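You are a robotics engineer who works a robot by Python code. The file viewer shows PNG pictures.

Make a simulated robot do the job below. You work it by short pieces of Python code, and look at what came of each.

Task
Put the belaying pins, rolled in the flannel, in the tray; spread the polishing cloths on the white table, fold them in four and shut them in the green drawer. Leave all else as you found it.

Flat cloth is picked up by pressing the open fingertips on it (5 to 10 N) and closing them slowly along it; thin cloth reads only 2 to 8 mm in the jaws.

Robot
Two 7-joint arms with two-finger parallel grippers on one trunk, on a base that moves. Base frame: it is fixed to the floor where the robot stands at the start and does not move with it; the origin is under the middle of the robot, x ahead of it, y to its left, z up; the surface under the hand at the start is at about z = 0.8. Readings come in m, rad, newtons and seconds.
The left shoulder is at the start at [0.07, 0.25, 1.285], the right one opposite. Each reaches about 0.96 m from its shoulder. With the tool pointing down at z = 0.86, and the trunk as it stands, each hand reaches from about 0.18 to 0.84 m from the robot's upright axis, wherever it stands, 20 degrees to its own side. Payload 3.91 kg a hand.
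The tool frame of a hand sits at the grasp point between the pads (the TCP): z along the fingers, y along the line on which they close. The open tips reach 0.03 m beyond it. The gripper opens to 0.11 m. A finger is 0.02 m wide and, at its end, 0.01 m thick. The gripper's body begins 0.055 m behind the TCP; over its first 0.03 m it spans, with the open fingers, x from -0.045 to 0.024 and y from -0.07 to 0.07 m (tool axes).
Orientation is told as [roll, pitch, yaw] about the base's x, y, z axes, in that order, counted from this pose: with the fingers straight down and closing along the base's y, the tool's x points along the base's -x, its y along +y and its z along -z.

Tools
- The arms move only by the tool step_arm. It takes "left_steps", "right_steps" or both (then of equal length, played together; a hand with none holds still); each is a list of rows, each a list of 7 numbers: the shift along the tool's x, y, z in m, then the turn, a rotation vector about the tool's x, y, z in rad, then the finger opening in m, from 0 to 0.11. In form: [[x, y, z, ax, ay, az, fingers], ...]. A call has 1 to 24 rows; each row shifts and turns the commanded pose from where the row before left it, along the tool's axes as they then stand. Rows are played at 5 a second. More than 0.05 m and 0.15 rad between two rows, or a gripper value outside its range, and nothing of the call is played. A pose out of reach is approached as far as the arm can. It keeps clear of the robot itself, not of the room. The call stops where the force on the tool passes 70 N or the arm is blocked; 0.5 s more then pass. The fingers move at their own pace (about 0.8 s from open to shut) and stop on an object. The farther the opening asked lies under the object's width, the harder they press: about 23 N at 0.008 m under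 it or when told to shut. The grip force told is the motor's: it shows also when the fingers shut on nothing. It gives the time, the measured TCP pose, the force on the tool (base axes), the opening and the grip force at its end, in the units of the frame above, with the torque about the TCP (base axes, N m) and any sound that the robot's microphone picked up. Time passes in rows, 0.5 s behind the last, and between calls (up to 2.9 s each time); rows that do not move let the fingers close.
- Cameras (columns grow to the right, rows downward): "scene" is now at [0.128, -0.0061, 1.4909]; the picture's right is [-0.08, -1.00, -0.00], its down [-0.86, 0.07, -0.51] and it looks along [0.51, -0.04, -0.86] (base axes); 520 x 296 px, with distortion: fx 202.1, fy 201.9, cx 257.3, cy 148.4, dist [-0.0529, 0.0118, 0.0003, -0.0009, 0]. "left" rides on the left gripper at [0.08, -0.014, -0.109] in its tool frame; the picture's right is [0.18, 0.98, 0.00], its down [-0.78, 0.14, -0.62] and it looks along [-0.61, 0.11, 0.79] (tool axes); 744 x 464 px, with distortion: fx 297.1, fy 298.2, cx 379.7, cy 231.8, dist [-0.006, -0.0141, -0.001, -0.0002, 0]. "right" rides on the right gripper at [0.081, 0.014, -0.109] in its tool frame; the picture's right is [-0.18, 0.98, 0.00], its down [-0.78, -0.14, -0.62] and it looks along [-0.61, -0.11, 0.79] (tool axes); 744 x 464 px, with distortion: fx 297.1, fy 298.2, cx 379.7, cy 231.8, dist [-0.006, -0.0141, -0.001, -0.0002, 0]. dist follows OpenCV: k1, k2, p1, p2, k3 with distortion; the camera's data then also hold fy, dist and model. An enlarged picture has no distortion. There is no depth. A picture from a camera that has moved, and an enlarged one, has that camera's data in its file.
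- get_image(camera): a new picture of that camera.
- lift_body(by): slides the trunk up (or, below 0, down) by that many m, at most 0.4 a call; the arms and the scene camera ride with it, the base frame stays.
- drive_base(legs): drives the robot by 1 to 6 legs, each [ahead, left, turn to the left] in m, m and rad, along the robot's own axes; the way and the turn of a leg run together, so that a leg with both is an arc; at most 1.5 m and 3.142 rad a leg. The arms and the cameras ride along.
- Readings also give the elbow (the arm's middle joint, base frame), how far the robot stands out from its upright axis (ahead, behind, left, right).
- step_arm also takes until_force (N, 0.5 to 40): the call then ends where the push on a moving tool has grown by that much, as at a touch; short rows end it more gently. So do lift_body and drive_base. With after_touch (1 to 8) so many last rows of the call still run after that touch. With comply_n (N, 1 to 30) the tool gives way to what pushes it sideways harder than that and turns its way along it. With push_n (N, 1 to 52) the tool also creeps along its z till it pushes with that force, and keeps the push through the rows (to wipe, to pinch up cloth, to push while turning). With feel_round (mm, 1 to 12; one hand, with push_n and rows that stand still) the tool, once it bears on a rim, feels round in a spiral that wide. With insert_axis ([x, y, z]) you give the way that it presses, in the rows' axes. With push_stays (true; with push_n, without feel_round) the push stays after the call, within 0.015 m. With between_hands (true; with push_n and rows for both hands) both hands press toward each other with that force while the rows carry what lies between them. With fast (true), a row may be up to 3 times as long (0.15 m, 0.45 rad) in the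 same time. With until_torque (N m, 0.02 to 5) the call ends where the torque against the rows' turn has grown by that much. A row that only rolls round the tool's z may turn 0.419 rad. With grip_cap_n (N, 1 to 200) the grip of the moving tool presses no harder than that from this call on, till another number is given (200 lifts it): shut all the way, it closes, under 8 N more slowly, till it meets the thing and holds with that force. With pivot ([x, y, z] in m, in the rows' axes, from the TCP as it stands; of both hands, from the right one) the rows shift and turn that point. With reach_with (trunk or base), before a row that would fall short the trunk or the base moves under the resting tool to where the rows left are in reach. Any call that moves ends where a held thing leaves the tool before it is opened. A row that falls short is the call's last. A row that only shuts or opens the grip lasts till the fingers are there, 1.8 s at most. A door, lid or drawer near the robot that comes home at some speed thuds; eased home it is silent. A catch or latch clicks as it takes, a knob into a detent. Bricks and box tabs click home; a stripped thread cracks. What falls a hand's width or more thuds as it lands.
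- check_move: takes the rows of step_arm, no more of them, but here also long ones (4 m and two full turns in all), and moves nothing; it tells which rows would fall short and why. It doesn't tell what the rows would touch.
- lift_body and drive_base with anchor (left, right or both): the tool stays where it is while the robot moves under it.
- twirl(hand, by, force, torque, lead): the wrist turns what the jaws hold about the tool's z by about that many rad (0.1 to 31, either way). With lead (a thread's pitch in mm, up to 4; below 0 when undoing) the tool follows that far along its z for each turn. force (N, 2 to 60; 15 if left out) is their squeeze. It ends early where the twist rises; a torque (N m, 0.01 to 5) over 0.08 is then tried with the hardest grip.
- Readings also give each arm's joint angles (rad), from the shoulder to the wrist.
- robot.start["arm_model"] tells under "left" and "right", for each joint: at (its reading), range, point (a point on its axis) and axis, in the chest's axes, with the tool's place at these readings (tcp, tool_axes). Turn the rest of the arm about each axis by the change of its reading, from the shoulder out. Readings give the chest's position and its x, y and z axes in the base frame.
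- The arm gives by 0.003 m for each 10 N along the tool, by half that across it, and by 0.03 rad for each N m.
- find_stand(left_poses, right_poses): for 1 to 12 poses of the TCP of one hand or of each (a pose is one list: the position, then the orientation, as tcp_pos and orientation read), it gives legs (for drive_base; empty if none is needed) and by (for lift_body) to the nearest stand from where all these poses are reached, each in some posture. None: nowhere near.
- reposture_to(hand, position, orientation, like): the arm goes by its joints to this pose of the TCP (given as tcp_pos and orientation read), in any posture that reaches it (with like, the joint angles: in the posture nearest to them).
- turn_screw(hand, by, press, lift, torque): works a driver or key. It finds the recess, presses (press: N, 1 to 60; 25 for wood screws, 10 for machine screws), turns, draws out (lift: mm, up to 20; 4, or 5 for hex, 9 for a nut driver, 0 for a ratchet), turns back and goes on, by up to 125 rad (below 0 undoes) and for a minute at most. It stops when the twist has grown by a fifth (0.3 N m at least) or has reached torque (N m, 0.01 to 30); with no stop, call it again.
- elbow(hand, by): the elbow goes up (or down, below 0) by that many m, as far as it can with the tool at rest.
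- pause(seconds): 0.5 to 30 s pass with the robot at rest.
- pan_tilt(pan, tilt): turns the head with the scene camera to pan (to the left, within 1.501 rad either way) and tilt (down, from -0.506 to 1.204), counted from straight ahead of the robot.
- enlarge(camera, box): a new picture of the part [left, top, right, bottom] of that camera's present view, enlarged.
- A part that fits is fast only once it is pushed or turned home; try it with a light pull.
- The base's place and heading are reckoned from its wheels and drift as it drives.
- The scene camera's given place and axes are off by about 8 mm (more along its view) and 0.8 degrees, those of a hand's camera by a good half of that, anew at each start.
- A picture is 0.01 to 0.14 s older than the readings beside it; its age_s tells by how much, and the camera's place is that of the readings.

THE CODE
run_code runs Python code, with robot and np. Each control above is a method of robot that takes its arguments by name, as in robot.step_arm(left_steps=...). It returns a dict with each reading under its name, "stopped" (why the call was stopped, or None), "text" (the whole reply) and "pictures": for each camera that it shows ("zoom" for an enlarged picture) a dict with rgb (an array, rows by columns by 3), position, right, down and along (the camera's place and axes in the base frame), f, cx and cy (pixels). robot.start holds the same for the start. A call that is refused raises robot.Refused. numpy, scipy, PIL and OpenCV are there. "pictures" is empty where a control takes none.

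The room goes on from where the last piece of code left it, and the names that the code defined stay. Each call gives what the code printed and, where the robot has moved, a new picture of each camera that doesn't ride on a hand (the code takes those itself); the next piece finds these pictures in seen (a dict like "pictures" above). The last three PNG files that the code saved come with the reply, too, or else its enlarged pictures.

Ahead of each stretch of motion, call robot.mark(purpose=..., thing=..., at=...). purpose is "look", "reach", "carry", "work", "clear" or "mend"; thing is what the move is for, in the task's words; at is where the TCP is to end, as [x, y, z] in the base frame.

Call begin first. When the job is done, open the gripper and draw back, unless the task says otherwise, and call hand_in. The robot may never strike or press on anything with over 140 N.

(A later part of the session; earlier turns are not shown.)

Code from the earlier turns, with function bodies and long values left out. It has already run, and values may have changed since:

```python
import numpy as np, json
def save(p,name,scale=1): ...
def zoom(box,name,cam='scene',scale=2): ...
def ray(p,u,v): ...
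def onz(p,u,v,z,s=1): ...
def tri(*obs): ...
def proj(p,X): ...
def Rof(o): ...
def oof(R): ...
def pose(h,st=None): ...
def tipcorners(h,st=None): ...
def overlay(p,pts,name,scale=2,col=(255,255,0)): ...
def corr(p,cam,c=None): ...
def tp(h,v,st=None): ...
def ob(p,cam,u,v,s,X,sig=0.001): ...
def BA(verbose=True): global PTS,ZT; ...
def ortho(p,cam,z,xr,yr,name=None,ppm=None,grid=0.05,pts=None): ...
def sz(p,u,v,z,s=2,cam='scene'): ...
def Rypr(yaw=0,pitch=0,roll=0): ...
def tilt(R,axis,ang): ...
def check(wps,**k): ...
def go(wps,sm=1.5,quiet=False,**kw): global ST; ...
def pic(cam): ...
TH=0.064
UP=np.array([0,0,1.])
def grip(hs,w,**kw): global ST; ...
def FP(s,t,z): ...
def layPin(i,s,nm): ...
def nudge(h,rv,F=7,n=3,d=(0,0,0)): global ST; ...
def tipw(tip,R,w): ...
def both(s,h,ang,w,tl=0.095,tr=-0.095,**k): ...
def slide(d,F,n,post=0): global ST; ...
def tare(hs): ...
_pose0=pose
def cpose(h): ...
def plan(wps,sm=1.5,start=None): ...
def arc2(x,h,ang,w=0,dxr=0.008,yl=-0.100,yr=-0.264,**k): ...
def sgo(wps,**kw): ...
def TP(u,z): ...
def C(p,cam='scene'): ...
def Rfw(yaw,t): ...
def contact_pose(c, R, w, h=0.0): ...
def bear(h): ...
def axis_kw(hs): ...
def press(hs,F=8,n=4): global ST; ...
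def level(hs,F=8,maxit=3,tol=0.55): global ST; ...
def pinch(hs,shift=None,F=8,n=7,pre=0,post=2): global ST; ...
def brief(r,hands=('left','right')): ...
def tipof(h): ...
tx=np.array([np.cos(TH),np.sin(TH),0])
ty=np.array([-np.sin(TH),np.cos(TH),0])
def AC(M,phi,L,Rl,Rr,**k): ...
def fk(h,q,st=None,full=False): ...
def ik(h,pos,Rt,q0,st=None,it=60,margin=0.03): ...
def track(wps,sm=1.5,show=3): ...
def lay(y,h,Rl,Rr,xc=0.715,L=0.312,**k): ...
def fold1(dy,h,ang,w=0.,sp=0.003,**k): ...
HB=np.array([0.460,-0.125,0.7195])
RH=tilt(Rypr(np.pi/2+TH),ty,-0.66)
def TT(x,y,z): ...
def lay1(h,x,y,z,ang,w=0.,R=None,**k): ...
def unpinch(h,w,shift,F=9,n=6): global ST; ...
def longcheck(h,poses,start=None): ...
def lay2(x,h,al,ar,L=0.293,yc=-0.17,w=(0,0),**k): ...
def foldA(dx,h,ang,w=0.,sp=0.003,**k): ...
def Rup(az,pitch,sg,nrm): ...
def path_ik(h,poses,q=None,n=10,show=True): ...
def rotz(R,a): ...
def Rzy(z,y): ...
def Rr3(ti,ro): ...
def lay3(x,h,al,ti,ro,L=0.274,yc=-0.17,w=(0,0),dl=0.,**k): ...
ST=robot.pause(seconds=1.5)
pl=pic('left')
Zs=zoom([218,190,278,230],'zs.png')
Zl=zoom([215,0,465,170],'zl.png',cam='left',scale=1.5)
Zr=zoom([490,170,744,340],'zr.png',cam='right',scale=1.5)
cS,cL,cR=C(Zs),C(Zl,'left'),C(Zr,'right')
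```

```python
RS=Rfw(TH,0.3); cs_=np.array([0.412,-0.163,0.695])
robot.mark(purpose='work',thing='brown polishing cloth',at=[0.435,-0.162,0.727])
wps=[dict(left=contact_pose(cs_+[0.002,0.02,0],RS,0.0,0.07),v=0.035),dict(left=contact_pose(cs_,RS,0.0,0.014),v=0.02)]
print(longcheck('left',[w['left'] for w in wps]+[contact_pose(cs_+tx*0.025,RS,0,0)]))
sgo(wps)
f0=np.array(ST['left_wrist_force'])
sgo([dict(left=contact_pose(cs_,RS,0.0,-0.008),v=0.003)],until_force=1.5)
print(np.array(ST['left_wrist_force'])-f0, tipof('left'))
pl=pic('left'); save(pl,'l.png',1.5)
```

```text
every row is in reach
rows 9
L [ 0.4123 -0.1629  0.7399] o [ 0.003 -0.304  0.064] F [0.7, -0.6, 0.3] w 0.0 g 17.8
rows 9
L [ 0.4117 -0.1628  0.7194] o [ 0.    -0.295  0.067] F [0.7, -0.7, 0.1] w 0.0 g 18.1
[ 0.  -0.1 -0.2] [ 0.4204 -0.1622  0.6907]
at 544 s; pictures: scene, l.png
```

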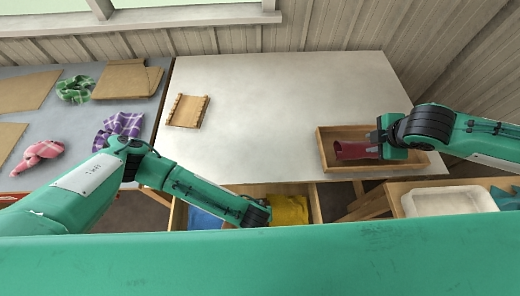

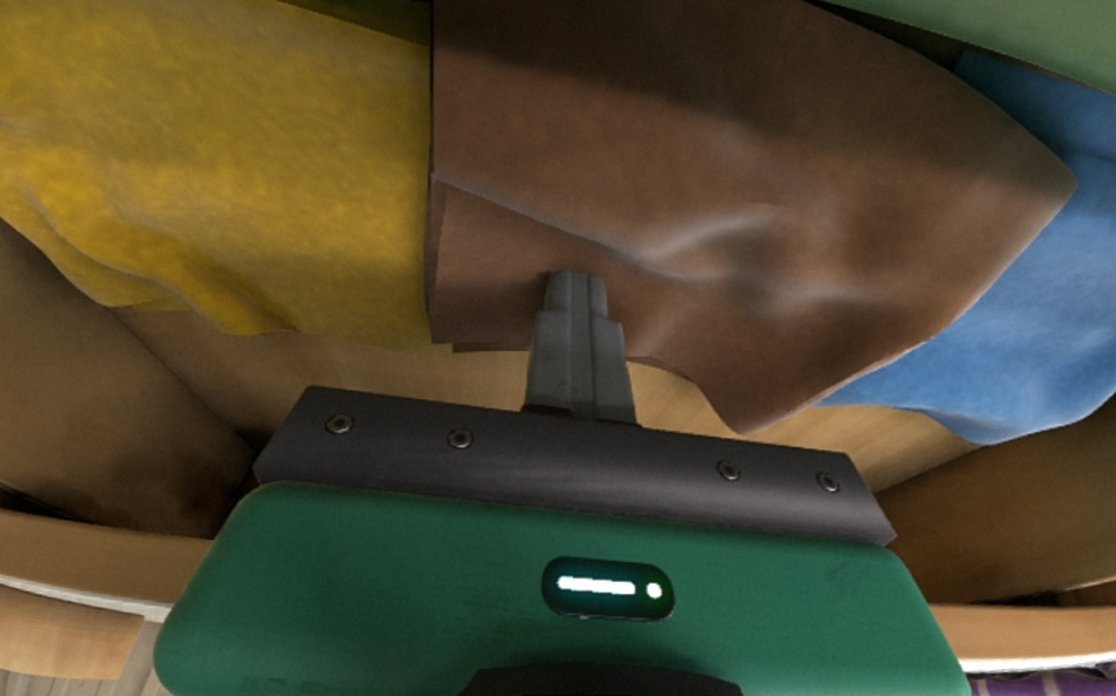

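```python
p_,R_=pose('left')
sgo([dict(left=(p_-UP*0.009,R_,0),v=0.002)],until_force=1.0)
print(tipof('left'))
p_,R_=_pose0('left')
ST=robot.step_arm(left_steps=[[*map(float,R_.T@(tx*0.0055)),0,0,0,0]]*4); brief(ST,['left'])
pl=pic('left'); save(pl,'l.png',1.5)
```

```text
rows 6
L [ 0.4119 -0.1629  0.716 ] o [-0.002 -0.295  0.067] F [0.5, -0.7, 1.2] w 0.0 g 18.0
STOPPED: stopped in row 4 (left hand): the force on the tool changed by as much as was asked; the commanded pose now lies on the row's line, as far along as the tool got
[ 0.4206 -0.1624  0.6873]
L [ 0.4335 -0.1616  0.7167] o [ 0.    -0.295  0.067] F [0.2, -0.6, 1.0] w 0.0 g 18.3
at 547 s; pictures: scene, l.png
```

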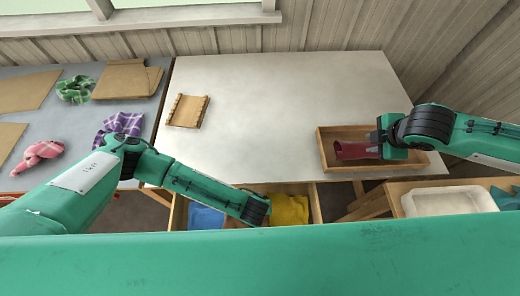

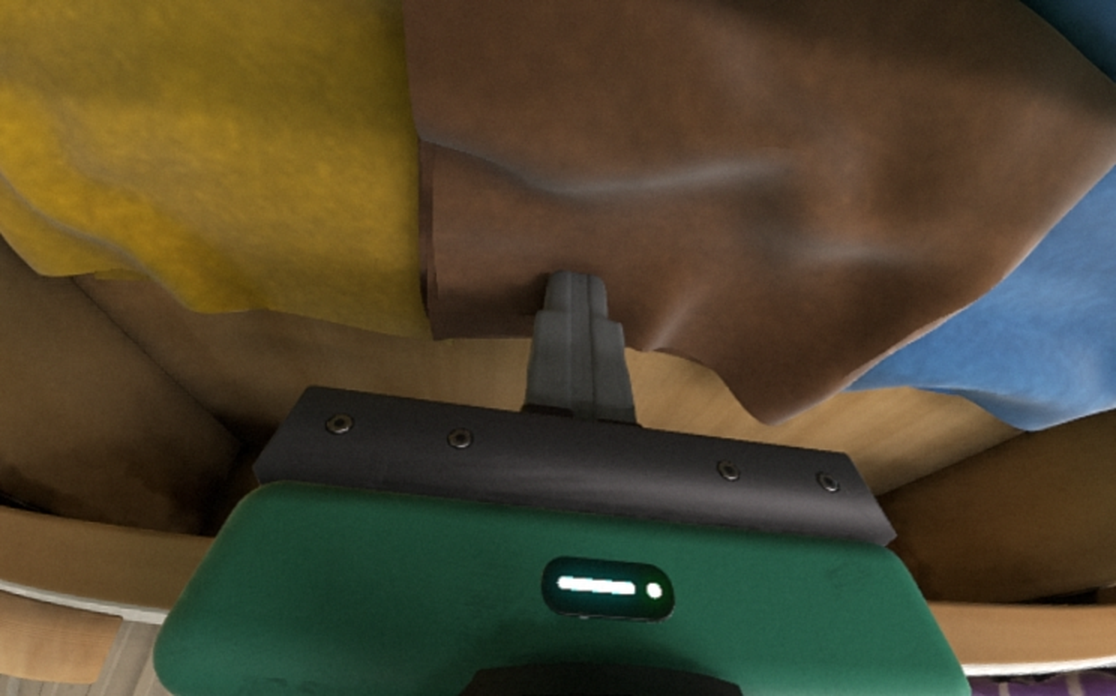

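```python
t0=tipof('left')
robot.mark(purpose='clear',thing='brown polishing cloth',at=[0.40,-0.08,0.93])
sgo([dict(left=tipw(t0+[-0.002,0,0.025],RS,0),v=0.015),dict(left=tipw([0.425,-0.15,0.80],Rfw(TH,0.15),0.02),v=0.03),dict(left=tipw([0.42,-0.08,0.91],Rfw(TH,-0.1),0.04),v=0.035)])
Zs=zoom([170,150,330,245],'zs.png')
pl=pic('left'); save(pl,'l.png',1.5)
ortho(pl,'left',0.695,[0.28,0.54],[-0.40,0.12],'yo2.png',grid=0.05)
```

```text
rows 10
L [ 0.4225 -0.0794  0.9394] o [-0.003  0.103  0.063] F [0.1, -0.6, 0.2] w 0.0407 g 0.0
at 549 s; pictures: scene, zs.png, l.png, yo2.png
```

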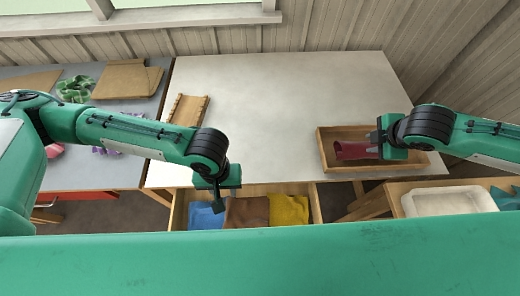

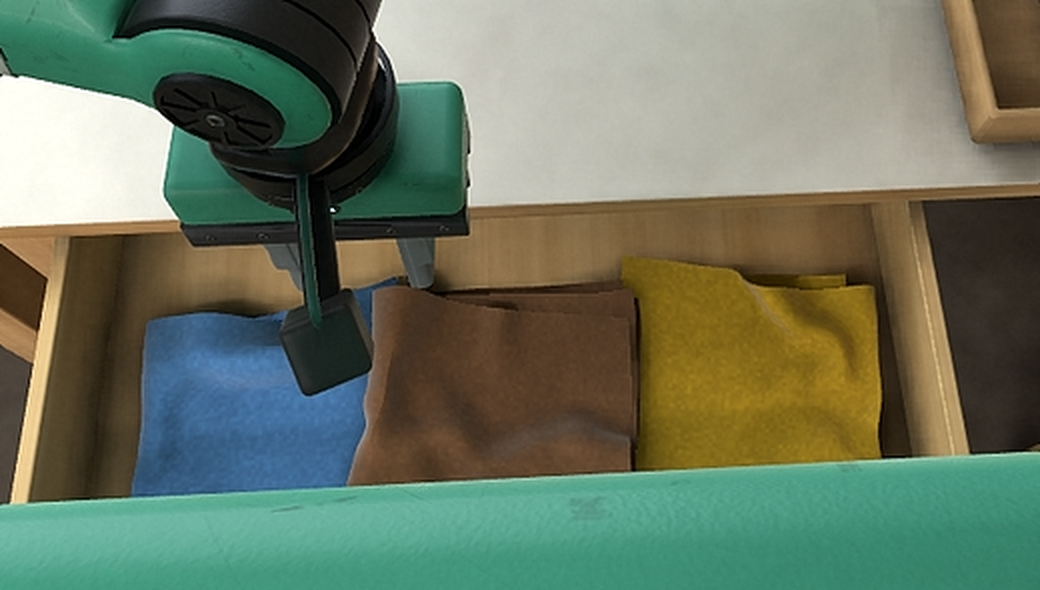

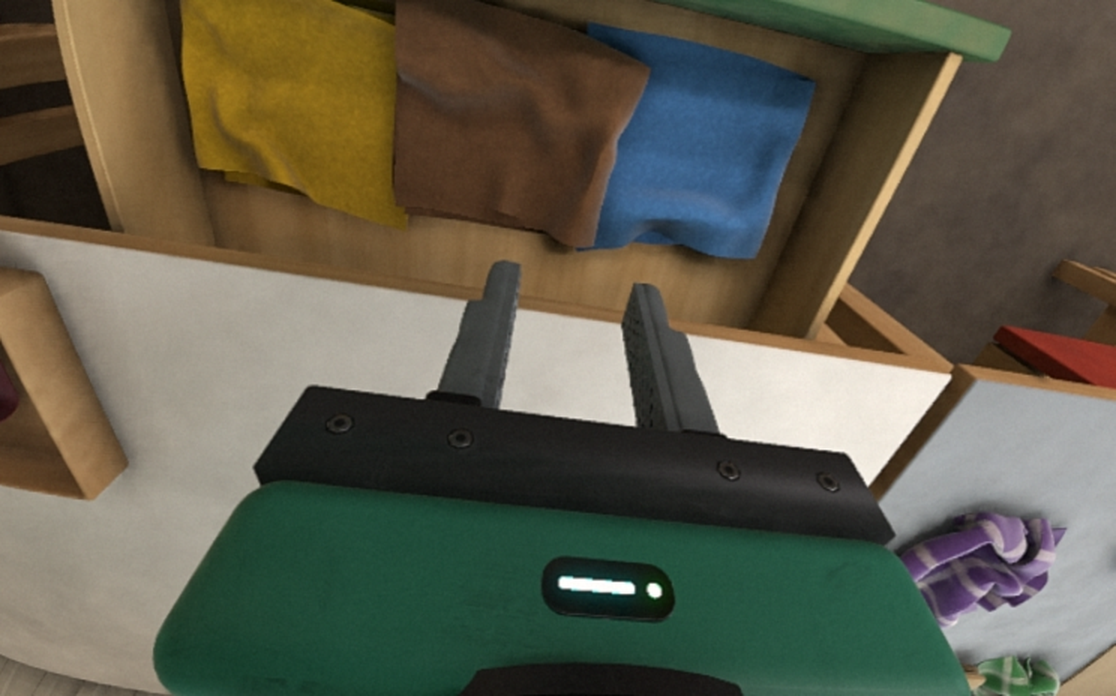

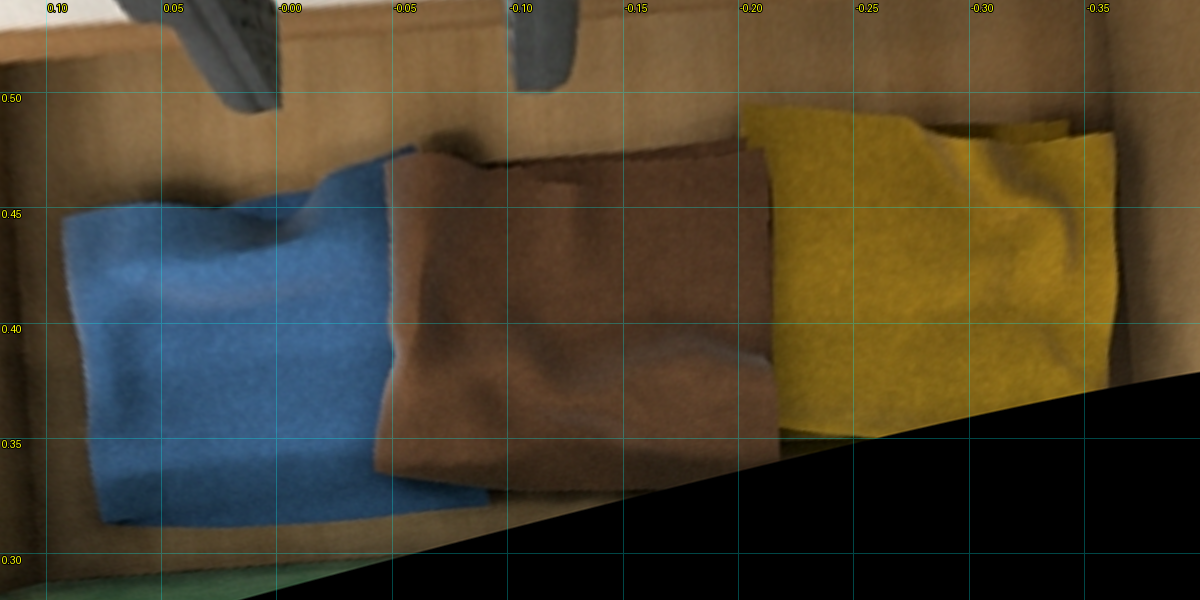

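```python
print(oof(RH).round(3),RH[:,2].round(3))
pG=np.array([0.2389,-0.1391,0.7338]); tG=pG+RH[:,2]*0.03
wps=[dict(right=([0.53,-0.37,0.94],RH,0.034),left=tipw([0.47,0.03,0.96],Rfw(-0.1,0.0),0.04)),
     dict(right=tipw([0.42,-0.22,0.84],RH,0.034),left=tipw([0.52,0.17,1.0],Rfw(-0.2,0.1),0.05)),
     dict(right=tipw([0.29,-0.155,0.815],RH,0.034),left=tipw([0.53,0.20,1.0],Rfw(-0.2,0.1),0.05),v=0.035),
     dict(right=tipw([0.243,-0.142,0.80],RH,0.034),v=0.025),
     dict(right=tipw(tG-RH[:,2]*0.04,RH,0.034),v=0.02)]
check(wps); print(longcheck('right',[w['right'] for w in wps]+[(pG,RH,0.034),(pG+tx*0.215,RH,0)]))
q=path_ik('right',[w['right'] for w in wps]+[(pG,RH,0.034),(pG+tx*0.215,RH,0)])
```

```text
[-0.66  -0.     1.635] [ 0.612  0.039 -0.79 ]
rows 19
right hand would fall short: row 18, 19 (row 18: the arm would meet the robot's body; short by 0.004 m and 0.0 rad; no clear posture reaches the last pose from here; it does with the base -0.071 m ahead and 0.071 to the left; it does with the tool turned by [-0.157, 0.175, -0.122] rad about the base axes; with reach_with the robot looks for a place from which the rows are in reach)
right hand would fall short: row 5 (row 5: the arm would meet the robot's body; short by 0.01 m and 0.0 rad; another posture of the arm reaches the last pose; with reach_with the robot looks for a place from which the rows are in reach)
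[ 0.61  1.01 -1.35  2.48  0.14 -1.48 -0.12] 0.0014 elbow [ 0.37 -0.74  1.1 ] wrist [ 0.41 -0.38  1.09]
[ 0.39  0.49 -1.63  2.31 -0.31 -1.84 -0.02] 0.0 elbow [ 0.36 -0.59  0.95] wrist [ 0.29 -0.23  1.01]
[ 0.17  0.25 -1.82  2.15 -0.58 -1.98  0.04] 0.0 elbow [ 0.28 -0.5   0.9 ] wrist [ 0.16 -0.16  0.99]
[ 0.09  0.2  -1.87  2.06 -0.66 -1.98  0.07] 0.0003 elbow [ 0.24 -0.49  0.89] wrist [ 0.11 -0.15  0.97]
[ 0.07  0.21 -1.88  1.91 -0.65 -1.85  0.18] 0.0001 elbow [ 0.23 -0.49  0.89] wrist [ 0.1  -0.15  0.92]
[ 0.1   0.23 -1.85  1.84 -0.61 -1.76  0.21] 0.0 elbow [ 0.25 -0.5   0.89] wrist [ 0.12 -0.15  0.88]
[ 0.38  0.26 -1.59  1.78 -0.29 -1.53  0.04] 0.0 elbow [ 0.36 -0.5   0.92] wrist [ 0.34 -0.13  0.88]
at 549 s; pictures: scene
```

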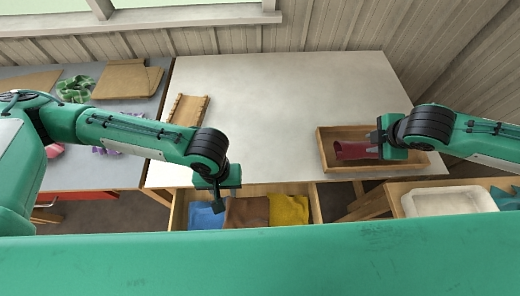

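```python
RH2=tilt(Rypr(np.pi/2+TH),ty,-0.56)
bar=tG-RH[:,2]*0.012; tG2=bar+RH2[:,2]*0.012; print(bar,tG2)
wps=[dict(right=([0.53,-0.37,0.94],RH2,0.034),left=tipw([0.47,0.03,0.96],Rfw(-0.1,0.0),0.04)),
     dict(right=tipw([0.42,-0.22,0.84],RH2,0.034),left=tipw([0.52,0.17,1.0],Rfw(-0.2,0.1),0.05)),
     dict(right=tipw([0.29,-0.155,0.815],RH2,0.034),left=tipw([0.53,0.20,1.0],Rfw(-0.2,0.1),0.05),v=0.035),
     dict(right=tipw([0.245,-0.142,0.80],RH2,0.034),v=0.025),
     dict(right=tipw(tG2-RH2[:,2]*0.038,RH2,0.034),v=0.02)]
check(wps); print(longcheck('right',[w['right'] for w in wps]+[tipw(tG2,RH2,0.034),tipw(tG2+tx*0.215,RH2,0)]))
q=path_ik('right',[w['right'] for w in wps]+[tipw(tG2,RH2,0.034),tipw(tG2+tx*0.215,RH2,0)])
p_,R_,_=tipw(tG2+tx*0.211,RH2,0); print([(p_+R_@np.array([0,b,c_])).round(3) for b in(-0.07,0.07) for c_ in(-0.055,-0.085)])
```

```text
[ 0.2499 -0.1384  0.7196] [ 0.2563 -0.138   0.7094]
rows 19
every row is in reach
every row is in reach
[ 0.7   1.01 -1.37  2.47  0.3  -1.49 -0.13] 0.0 elbow [ 0.38 -0.74  1.11] wrist [ 0.43 -0.38  1.1 ]
[ 0.47  0.48 -1.64  2.33 -0.12 -1.85  0.04] 0.0 elbow [ 0.38 -0.58  0.96] wrist [ 0.3  -0.23  1.03]
[ 0.18  0.25 -1.77  2.18 -0.46 -1.98  0.02] 0.0002 elbow [ 0.28 -0.5   0.9 ] wrist [ 0.17 -0.16  1.  ]
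[ 0.1   0.21 -1.83  2.1  -0.54 -1.98  0.07] 0.0001 elbow [ 0.25 -0.49  0.89] wrist [ 0.13 -0.15  0.99]
[ 0.09  0.22 -1.84  1.95 -0.53 -1.84  0.16] 0.0001 elbow [ 0.24 -0.5   0.89] wrist [ 0.12 -0.15  0.93]
[ 0.11  0.23 -1.81  1.88 -0.5  -1.75  0.18] 0.0 elbow [ 0.25 -0.5   0.9 ] wrist [ 0.14 -0.15  0.9 ]
[ 0.39  0.26 -1.55  1.79 -0.17 -1.53 -0.  ] 0.0 elbow [ 0.36 -0.5   0.93] wrist [ 0.35 -0.13  0.9 ]
[array([ 0.481, -0.124,  0.819]), array([ 0.465, -0.125,  0.844]), array([ 0.363, -0.131,  0.744]), array([ 0.347, -0.132,  0.77 ])]
at 549 s; pictures: scene
```

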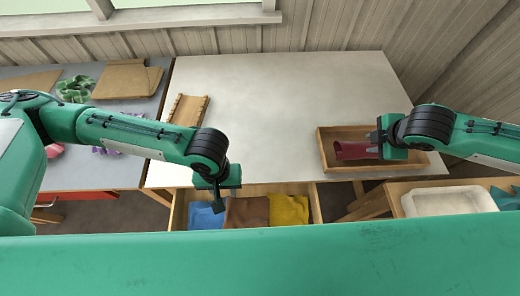

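```python
robot.mark(purpose='reach',thing='green drawer',at=[float(x) for x in tipw(tG2,RH2,0)[0]])
sgo(wps); print(ST['right_elbow'])
pr=pic('right'); save(pr,'r.png',1.5)
overlay(C(pr,'right'),[bar+ty*s for s in(-0.04,-0.02,0,0.02,0.04)],'ov.png',scale=2,col=(255,0,255))
```

```text
rows 19
L [0.5278 0.2003 1.0307] o [-0.002 -0.101 -0.199] F [0.5, -0.4, 0.7] w 0.0487 g 0.0
R [ 0.221  -0.14    0.7665] o [-0.557  0.     1.63 ] F [0.2, 0.1, 0.0] w 0.0347 g 0.0
[0.1899, -0.51, 0.896]
at 554 s; pictures: scene, r.png, ov.png
```

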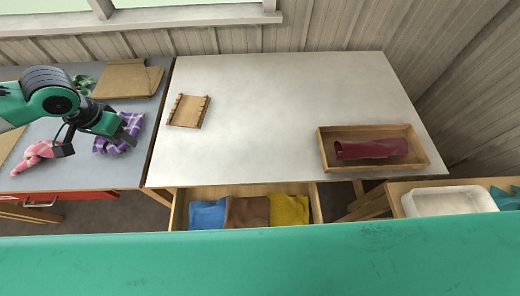

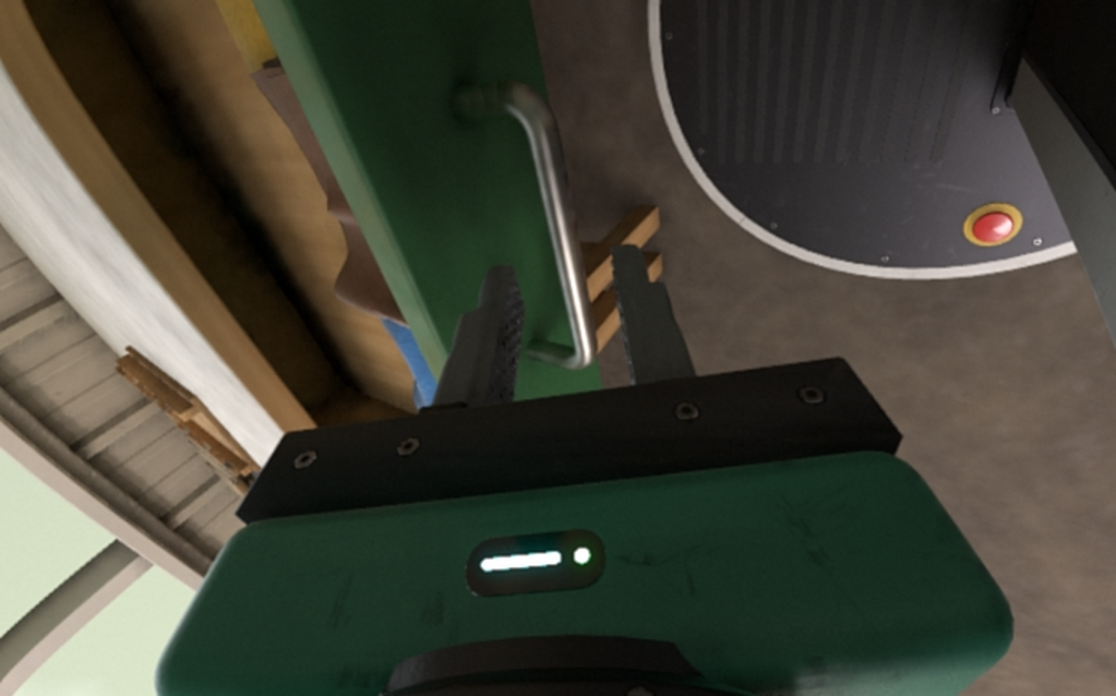

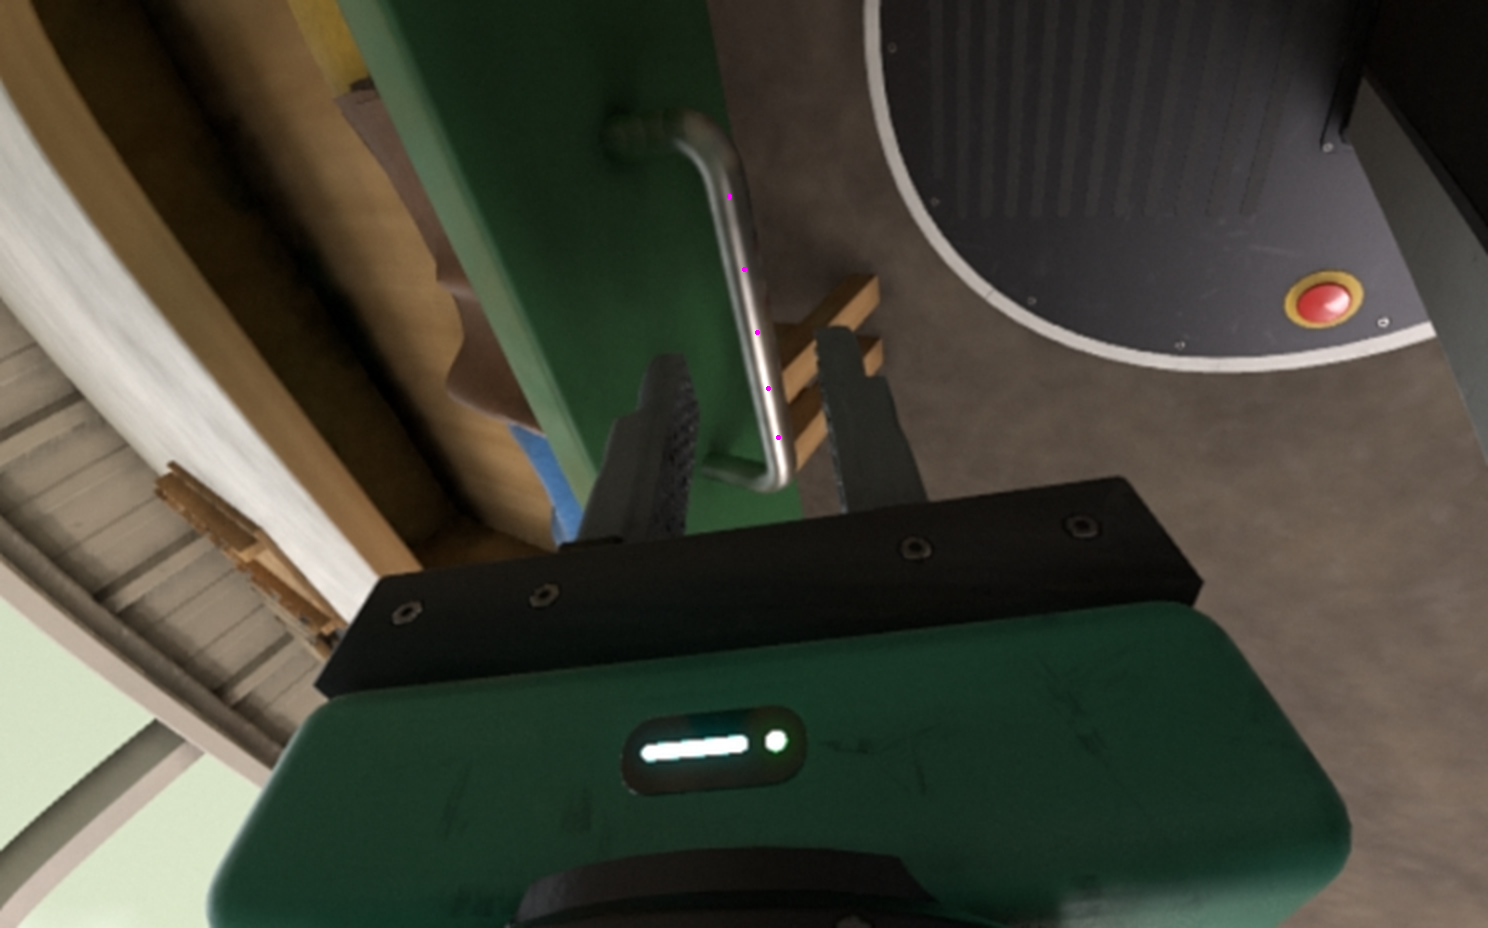

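```python
r=sgo([dict(right=tipw(tG2,RH2,0.028),v=0.015)])
grip('right',0)
robot.mark(purpose='work',thing='green drawer',at=[float(x) for x in tipw(tG2+tx*0.211,RH2,0)[0]])
p_,R_=_pose0('right'); d=R_.T@tx
steps=[0.004,0.009,0.014,0.018,0.02,0.02,0.02,0.02,0.02,0.018,0.014,0.009,0.005]; print(sum(steps))
ST=robot.step_arm(right_steps=[[*map(float,d*s),0,0,0,0] for s in steps],comply_n=8); brief(ST,['right'])
pr=pic('right'); save(pr,'r.png',1.5)
print((pose('right')[0]-p_)@tx)
```

```text
rows 4
R [ 0.2404 -0.1388  0.7352] o [-0.564  0.003  1.639] F [0.4, 0.5, -0.2] w 0.0288 g 0.1
R [ 0.2408 -0.1389  0.7353] o [-0.564  0.003  1.641] F [2.7, 0.5, 2.2] w 0.0118 g 23.7
0.191
R [ 0.4253 -0.1266  0.7358] o [-0.551  0.002  1.646] F [-10.4, 1.8, 2.0] w 0.0118 g 23.1
0.18490893567208777
at 559 s; pictures: scene, r.png
```

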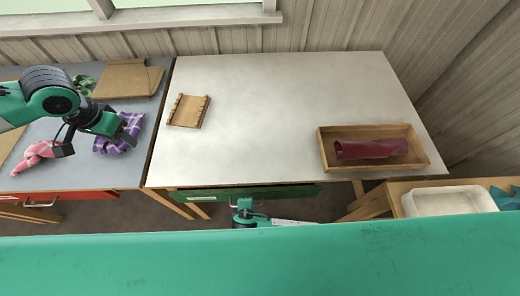

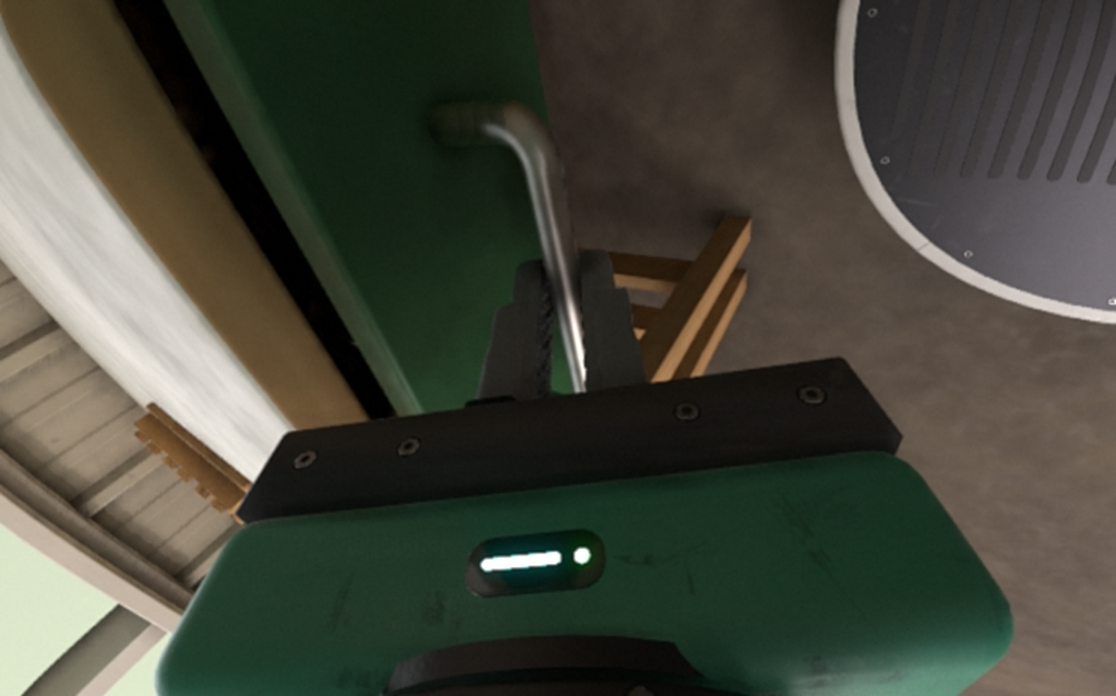

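```python
p1,R_=_pose0('right'); d=R_.T@tx
ST=robot.step_arm(right_steps=[[*map(float,d*0.003),0,0,0,0]]*13,until_force=10); brief(ST,['right'])
print((pose('right')[0]-p_)@tx)
pr=pic('right'); save(pr,'r.png',1.5)
```

```text
R [ 0.4522 -0.1247  0.7358] o [-0.549  0.002  1.648] F [-1.0, 0.2, 1.9] w 0.0118 g 23.1
STOPPED: stopped in row 12 (right hand): the force on the tool changed by as much as was asked; the commanded pose now lies on the row's line, as far along as the tool got
['heard: thud']
0.21187538027871602
at 562 s; pictures: scene, r.png
```

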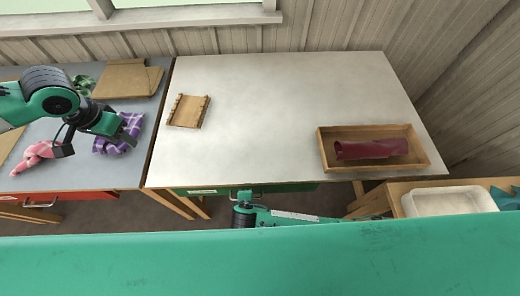

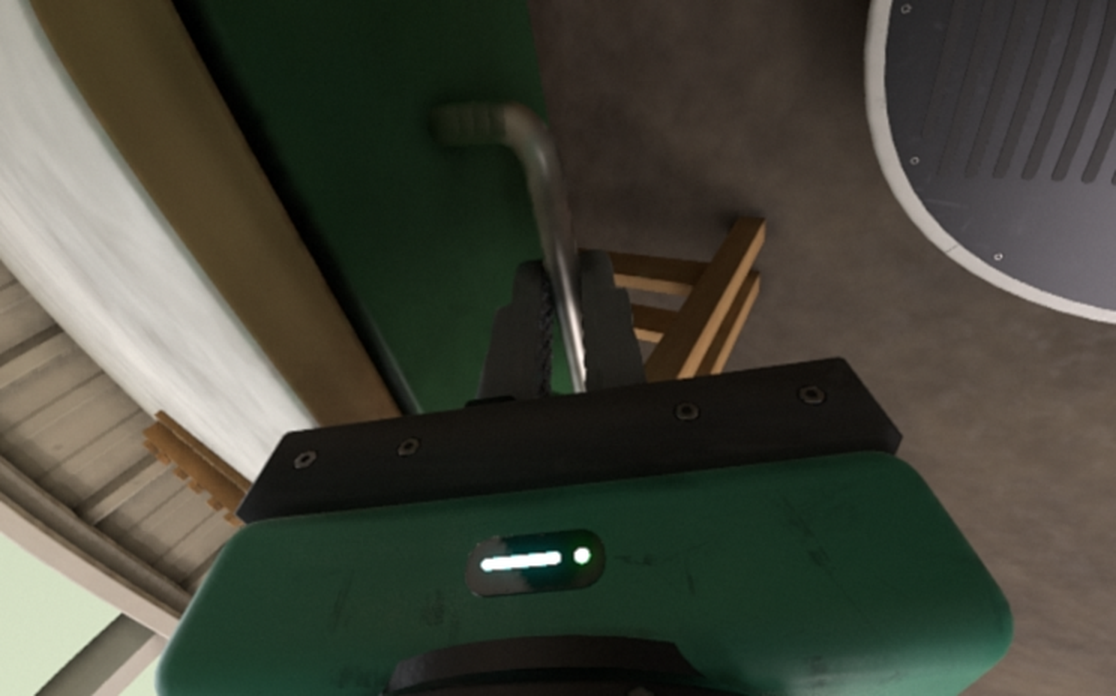

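```python
t0=tipof('right'); R_=pose('right')[1]
robot.mark(purpose='clear',thing='green drawer',at=[0.42,-0.40,0.97])
wps=[dict(right=tipw(t0,R_,0.028),n=2),dict(right=tipw(t0-R_[:,2]*0.05,R_,0.03),v=0.02),dict(right=tipw([0.41,-0.20,0.84],tilt(Rypr(1.4),ty,-0.4),0.05),v=0.04),dict(right=tipw([0.45,-0.36,0.94],Rfw(0.8,0.15),0.07))]
q=path_ik('right',[w['right'] for w in wps])
sgo(wps)
p=pic('scene'); save(p,'scene.png',2)
Zd=zoom([150,165,340,235],'zd.png')
Zt=zoom([305,115,440,185],'zt.png')
```

```text
[ 0.22  0.25 -1.37  1.8  -0.27 -1.5  -0.18] 0.0 elbow [ 0.3  -0.5   0.91] wrist [ 0.35 -0.13  0.9 ]
[ 0.2   0.26 -1.39  1.94 -0.29 -1.62 -0.2 ] 0.0 elbow [ 0.3  -0.5   0.91] wrist [ 0.33 -0.13  0.94]
[ 0.11  0.36 -1.22  2.31 -0.16 -1.87 -0.13] 0.0002 elbow [ 0.27 -0.55  0.91] wrist [ 0.32 -0.21  1.04]
[ 0.14  0.67 -0.52  2.48  0.76 -1.98  0.27] 0.0257 elbow [ 0.29 -0.66  0.97] wrist [ 0.45 -0.38  1.15]
NOT MOVED: right hand would fall short: row 12, 13, 14 (row 12: joint 4, 6 at its end (1 is at the shoulder); short by 0.041 m and 0.14 rad; the last pose is in reach with the trunk moved by 0.05 m; with reach_with the robot looks for a place from which the rows are in reach)
at 562 s; pictures: scene, scene.png, zd.png, zt.png
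```

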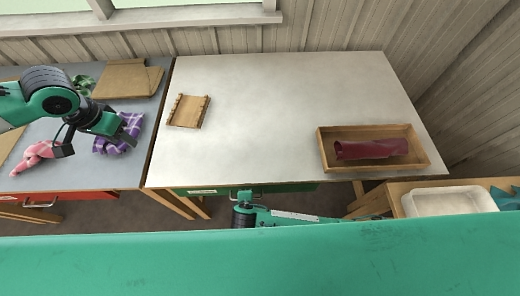

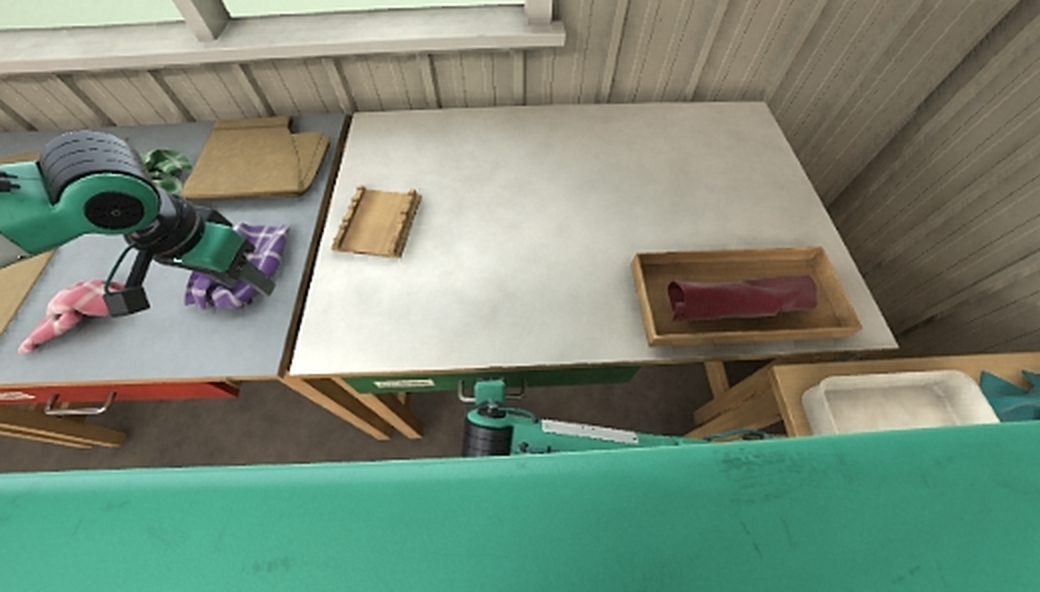

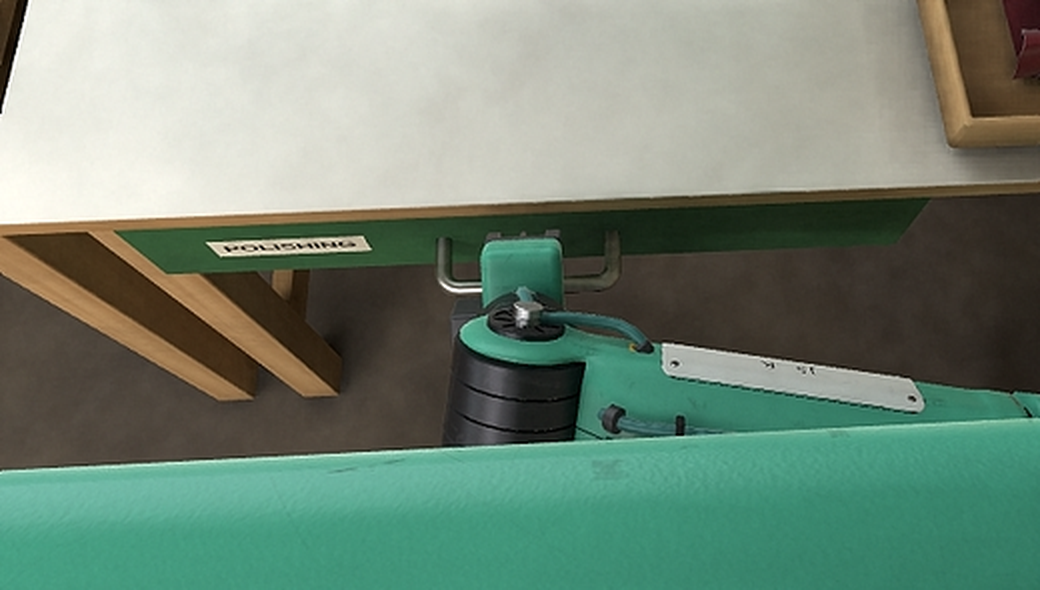

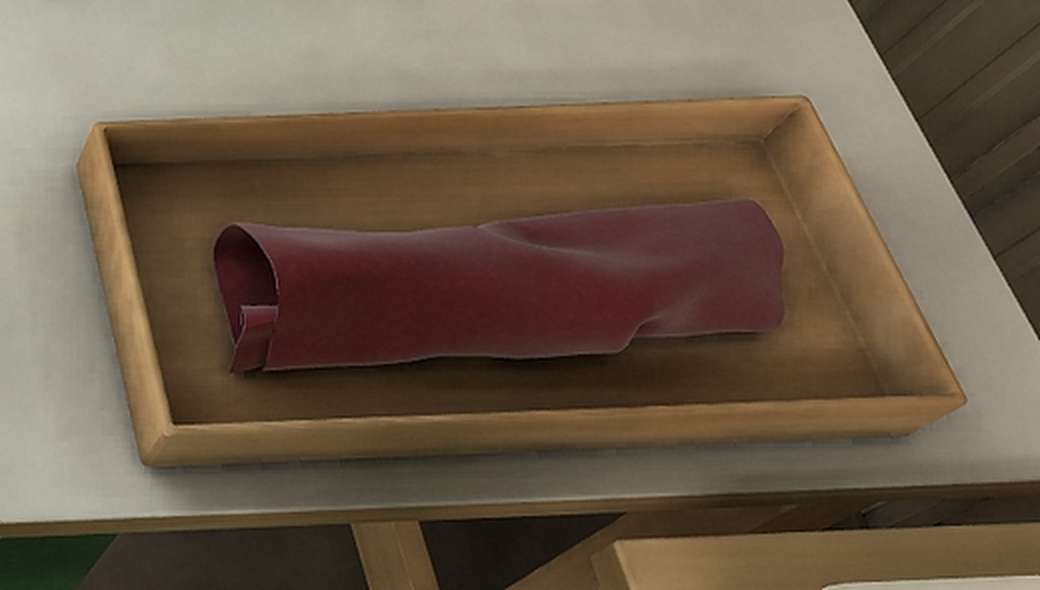

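```python
wps=[dict(right=tipw(t0,R_,0.028),n=2),dict(right=tipw(t0-R_[:,2]*0.05,R_,0.03),v=0.02),dict(right=tipw([0.42,-0.16,0.84],tilt(Rypr(1.5),ty,-0.45),0.05),v=0.04),dict(right=tipw([0.48,-0.20,0.93],tilt(Rypr(1.3),ty,-0.35),0.07))]
q=path_ik('right',[w['right'] for w in wps])
robot.mark(purpose='clear',thing='green drawer',at=[0.47,-0.20,0.96])
sgo(wps)
p=pic('scene'); save(p,'scene.png',2)
Zd=zoom([150,165,340,235],'zd.png')
pr=pic('right'); save(pr,'r.png',1.5)
```

```text
[ 0.22  0.25 -1.37  1.8  -0.27 -1.5  -0.18] 0.0 elbow [ 0.3  -0.5   0.91] wrist [ 0.35 -0.13  0.9 ]
[ 0.2   0.26 -1.39  1.94 -0.29 -1.62 -0.2 ] 0.0 elbow [ 0.3  -0.5   0.91] wrist [ 0.33 -0.13  0.94]
[ 0.17  0.27 -1.28  2.22 -0.2  -1.88 -0.2 ] 0.0002 elbow [ 0.28 -0.51  0.9 ] wrist [ 0.32 -0.17  1.04]
[-0.17 -0.21 -0.64  2.36 -0.51 -1.98 -0.93] 0.0003 elbow [ 0.15 -0.33  0.9 ] wrist [ 0.4  -0.2   1.14]
rows 12
R [ 0.4665 -0.2022  0.9582] o [-0.346 -0.119  1.309] F [-0.3, 0.5, 0.2] w 0.071 g 0.0
at 565 s; pictures: scene, scene.png, zd.png, r.png
```

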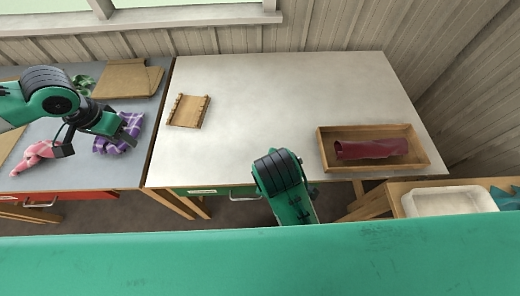

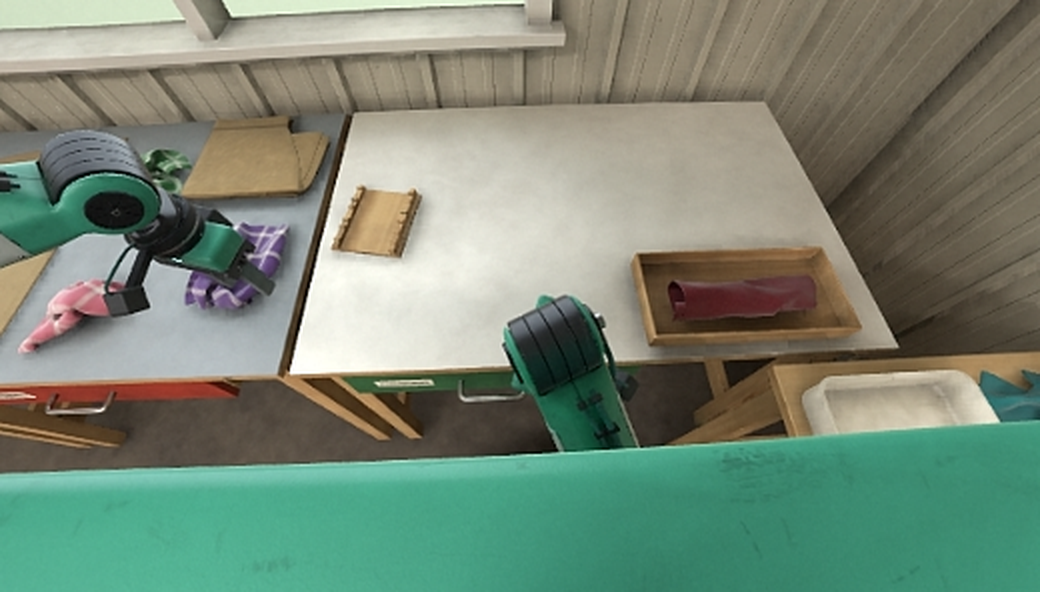

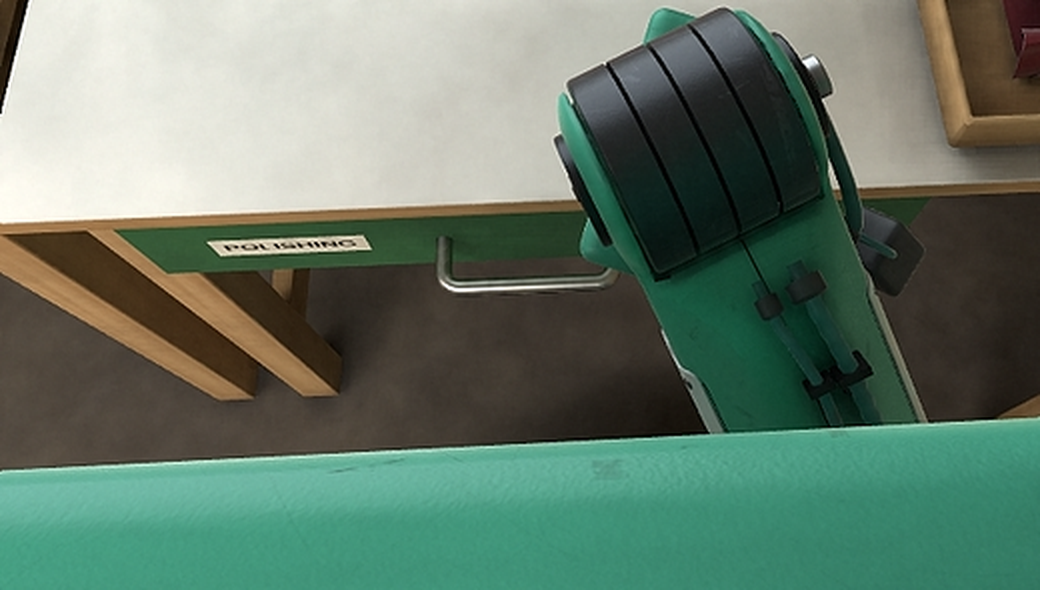

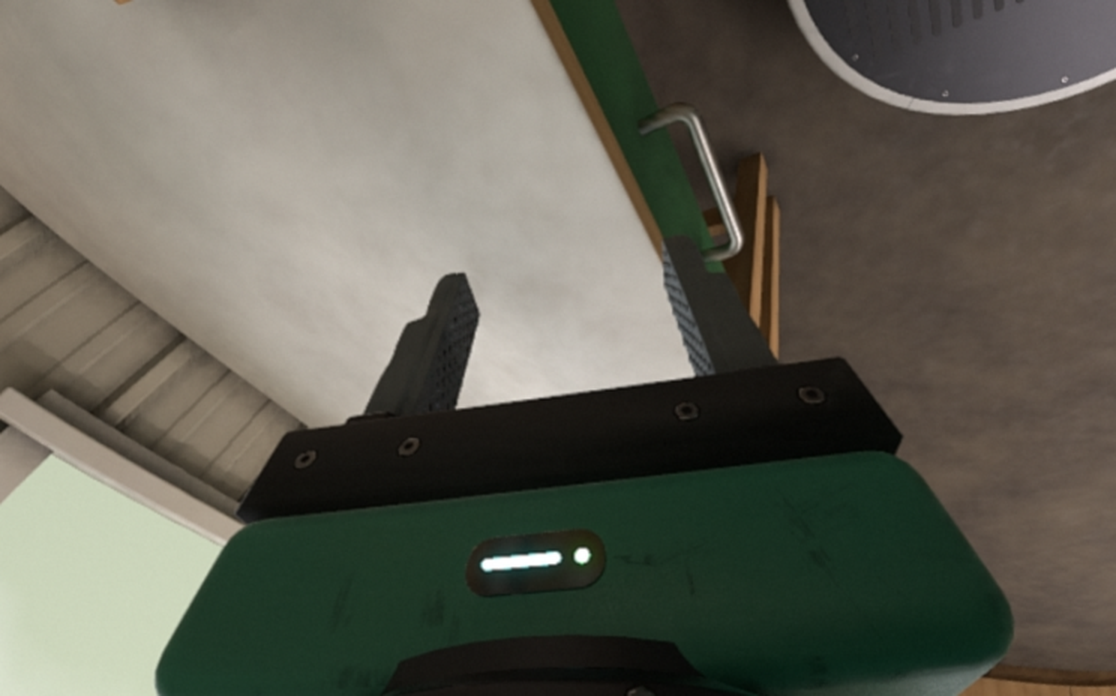

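```python
print(sz(Zd,525,286,0.7195),onz(C(pr,'right'),718,182,0.7195,1.5),HB)
print([l for l in ST['text'].split('\n') if any(k in l for k in('width','elbow','heard','wrist_force'))])
```

```text
[ 0.4579 -0.1212  0.7195] [ 0.464  -0.124   0.7195] [ 0.46   -0.125   0.7195]
['left_wrist_force: [0.8, -0.2, 0.5]', 'left_width: 0.0487', 'left_elbow: [0.251, 0.4639, 1.278]', 'right_wrist_force: [-0.3, 0.5, 0.2]', 'right_width: 0.071', 'right_elbow: [0.166, -0.367, 0.8928]']
at 565 s; pictures: none, as the robot has not moved
```

Request:
hand_in()

```text
Handed in.
```

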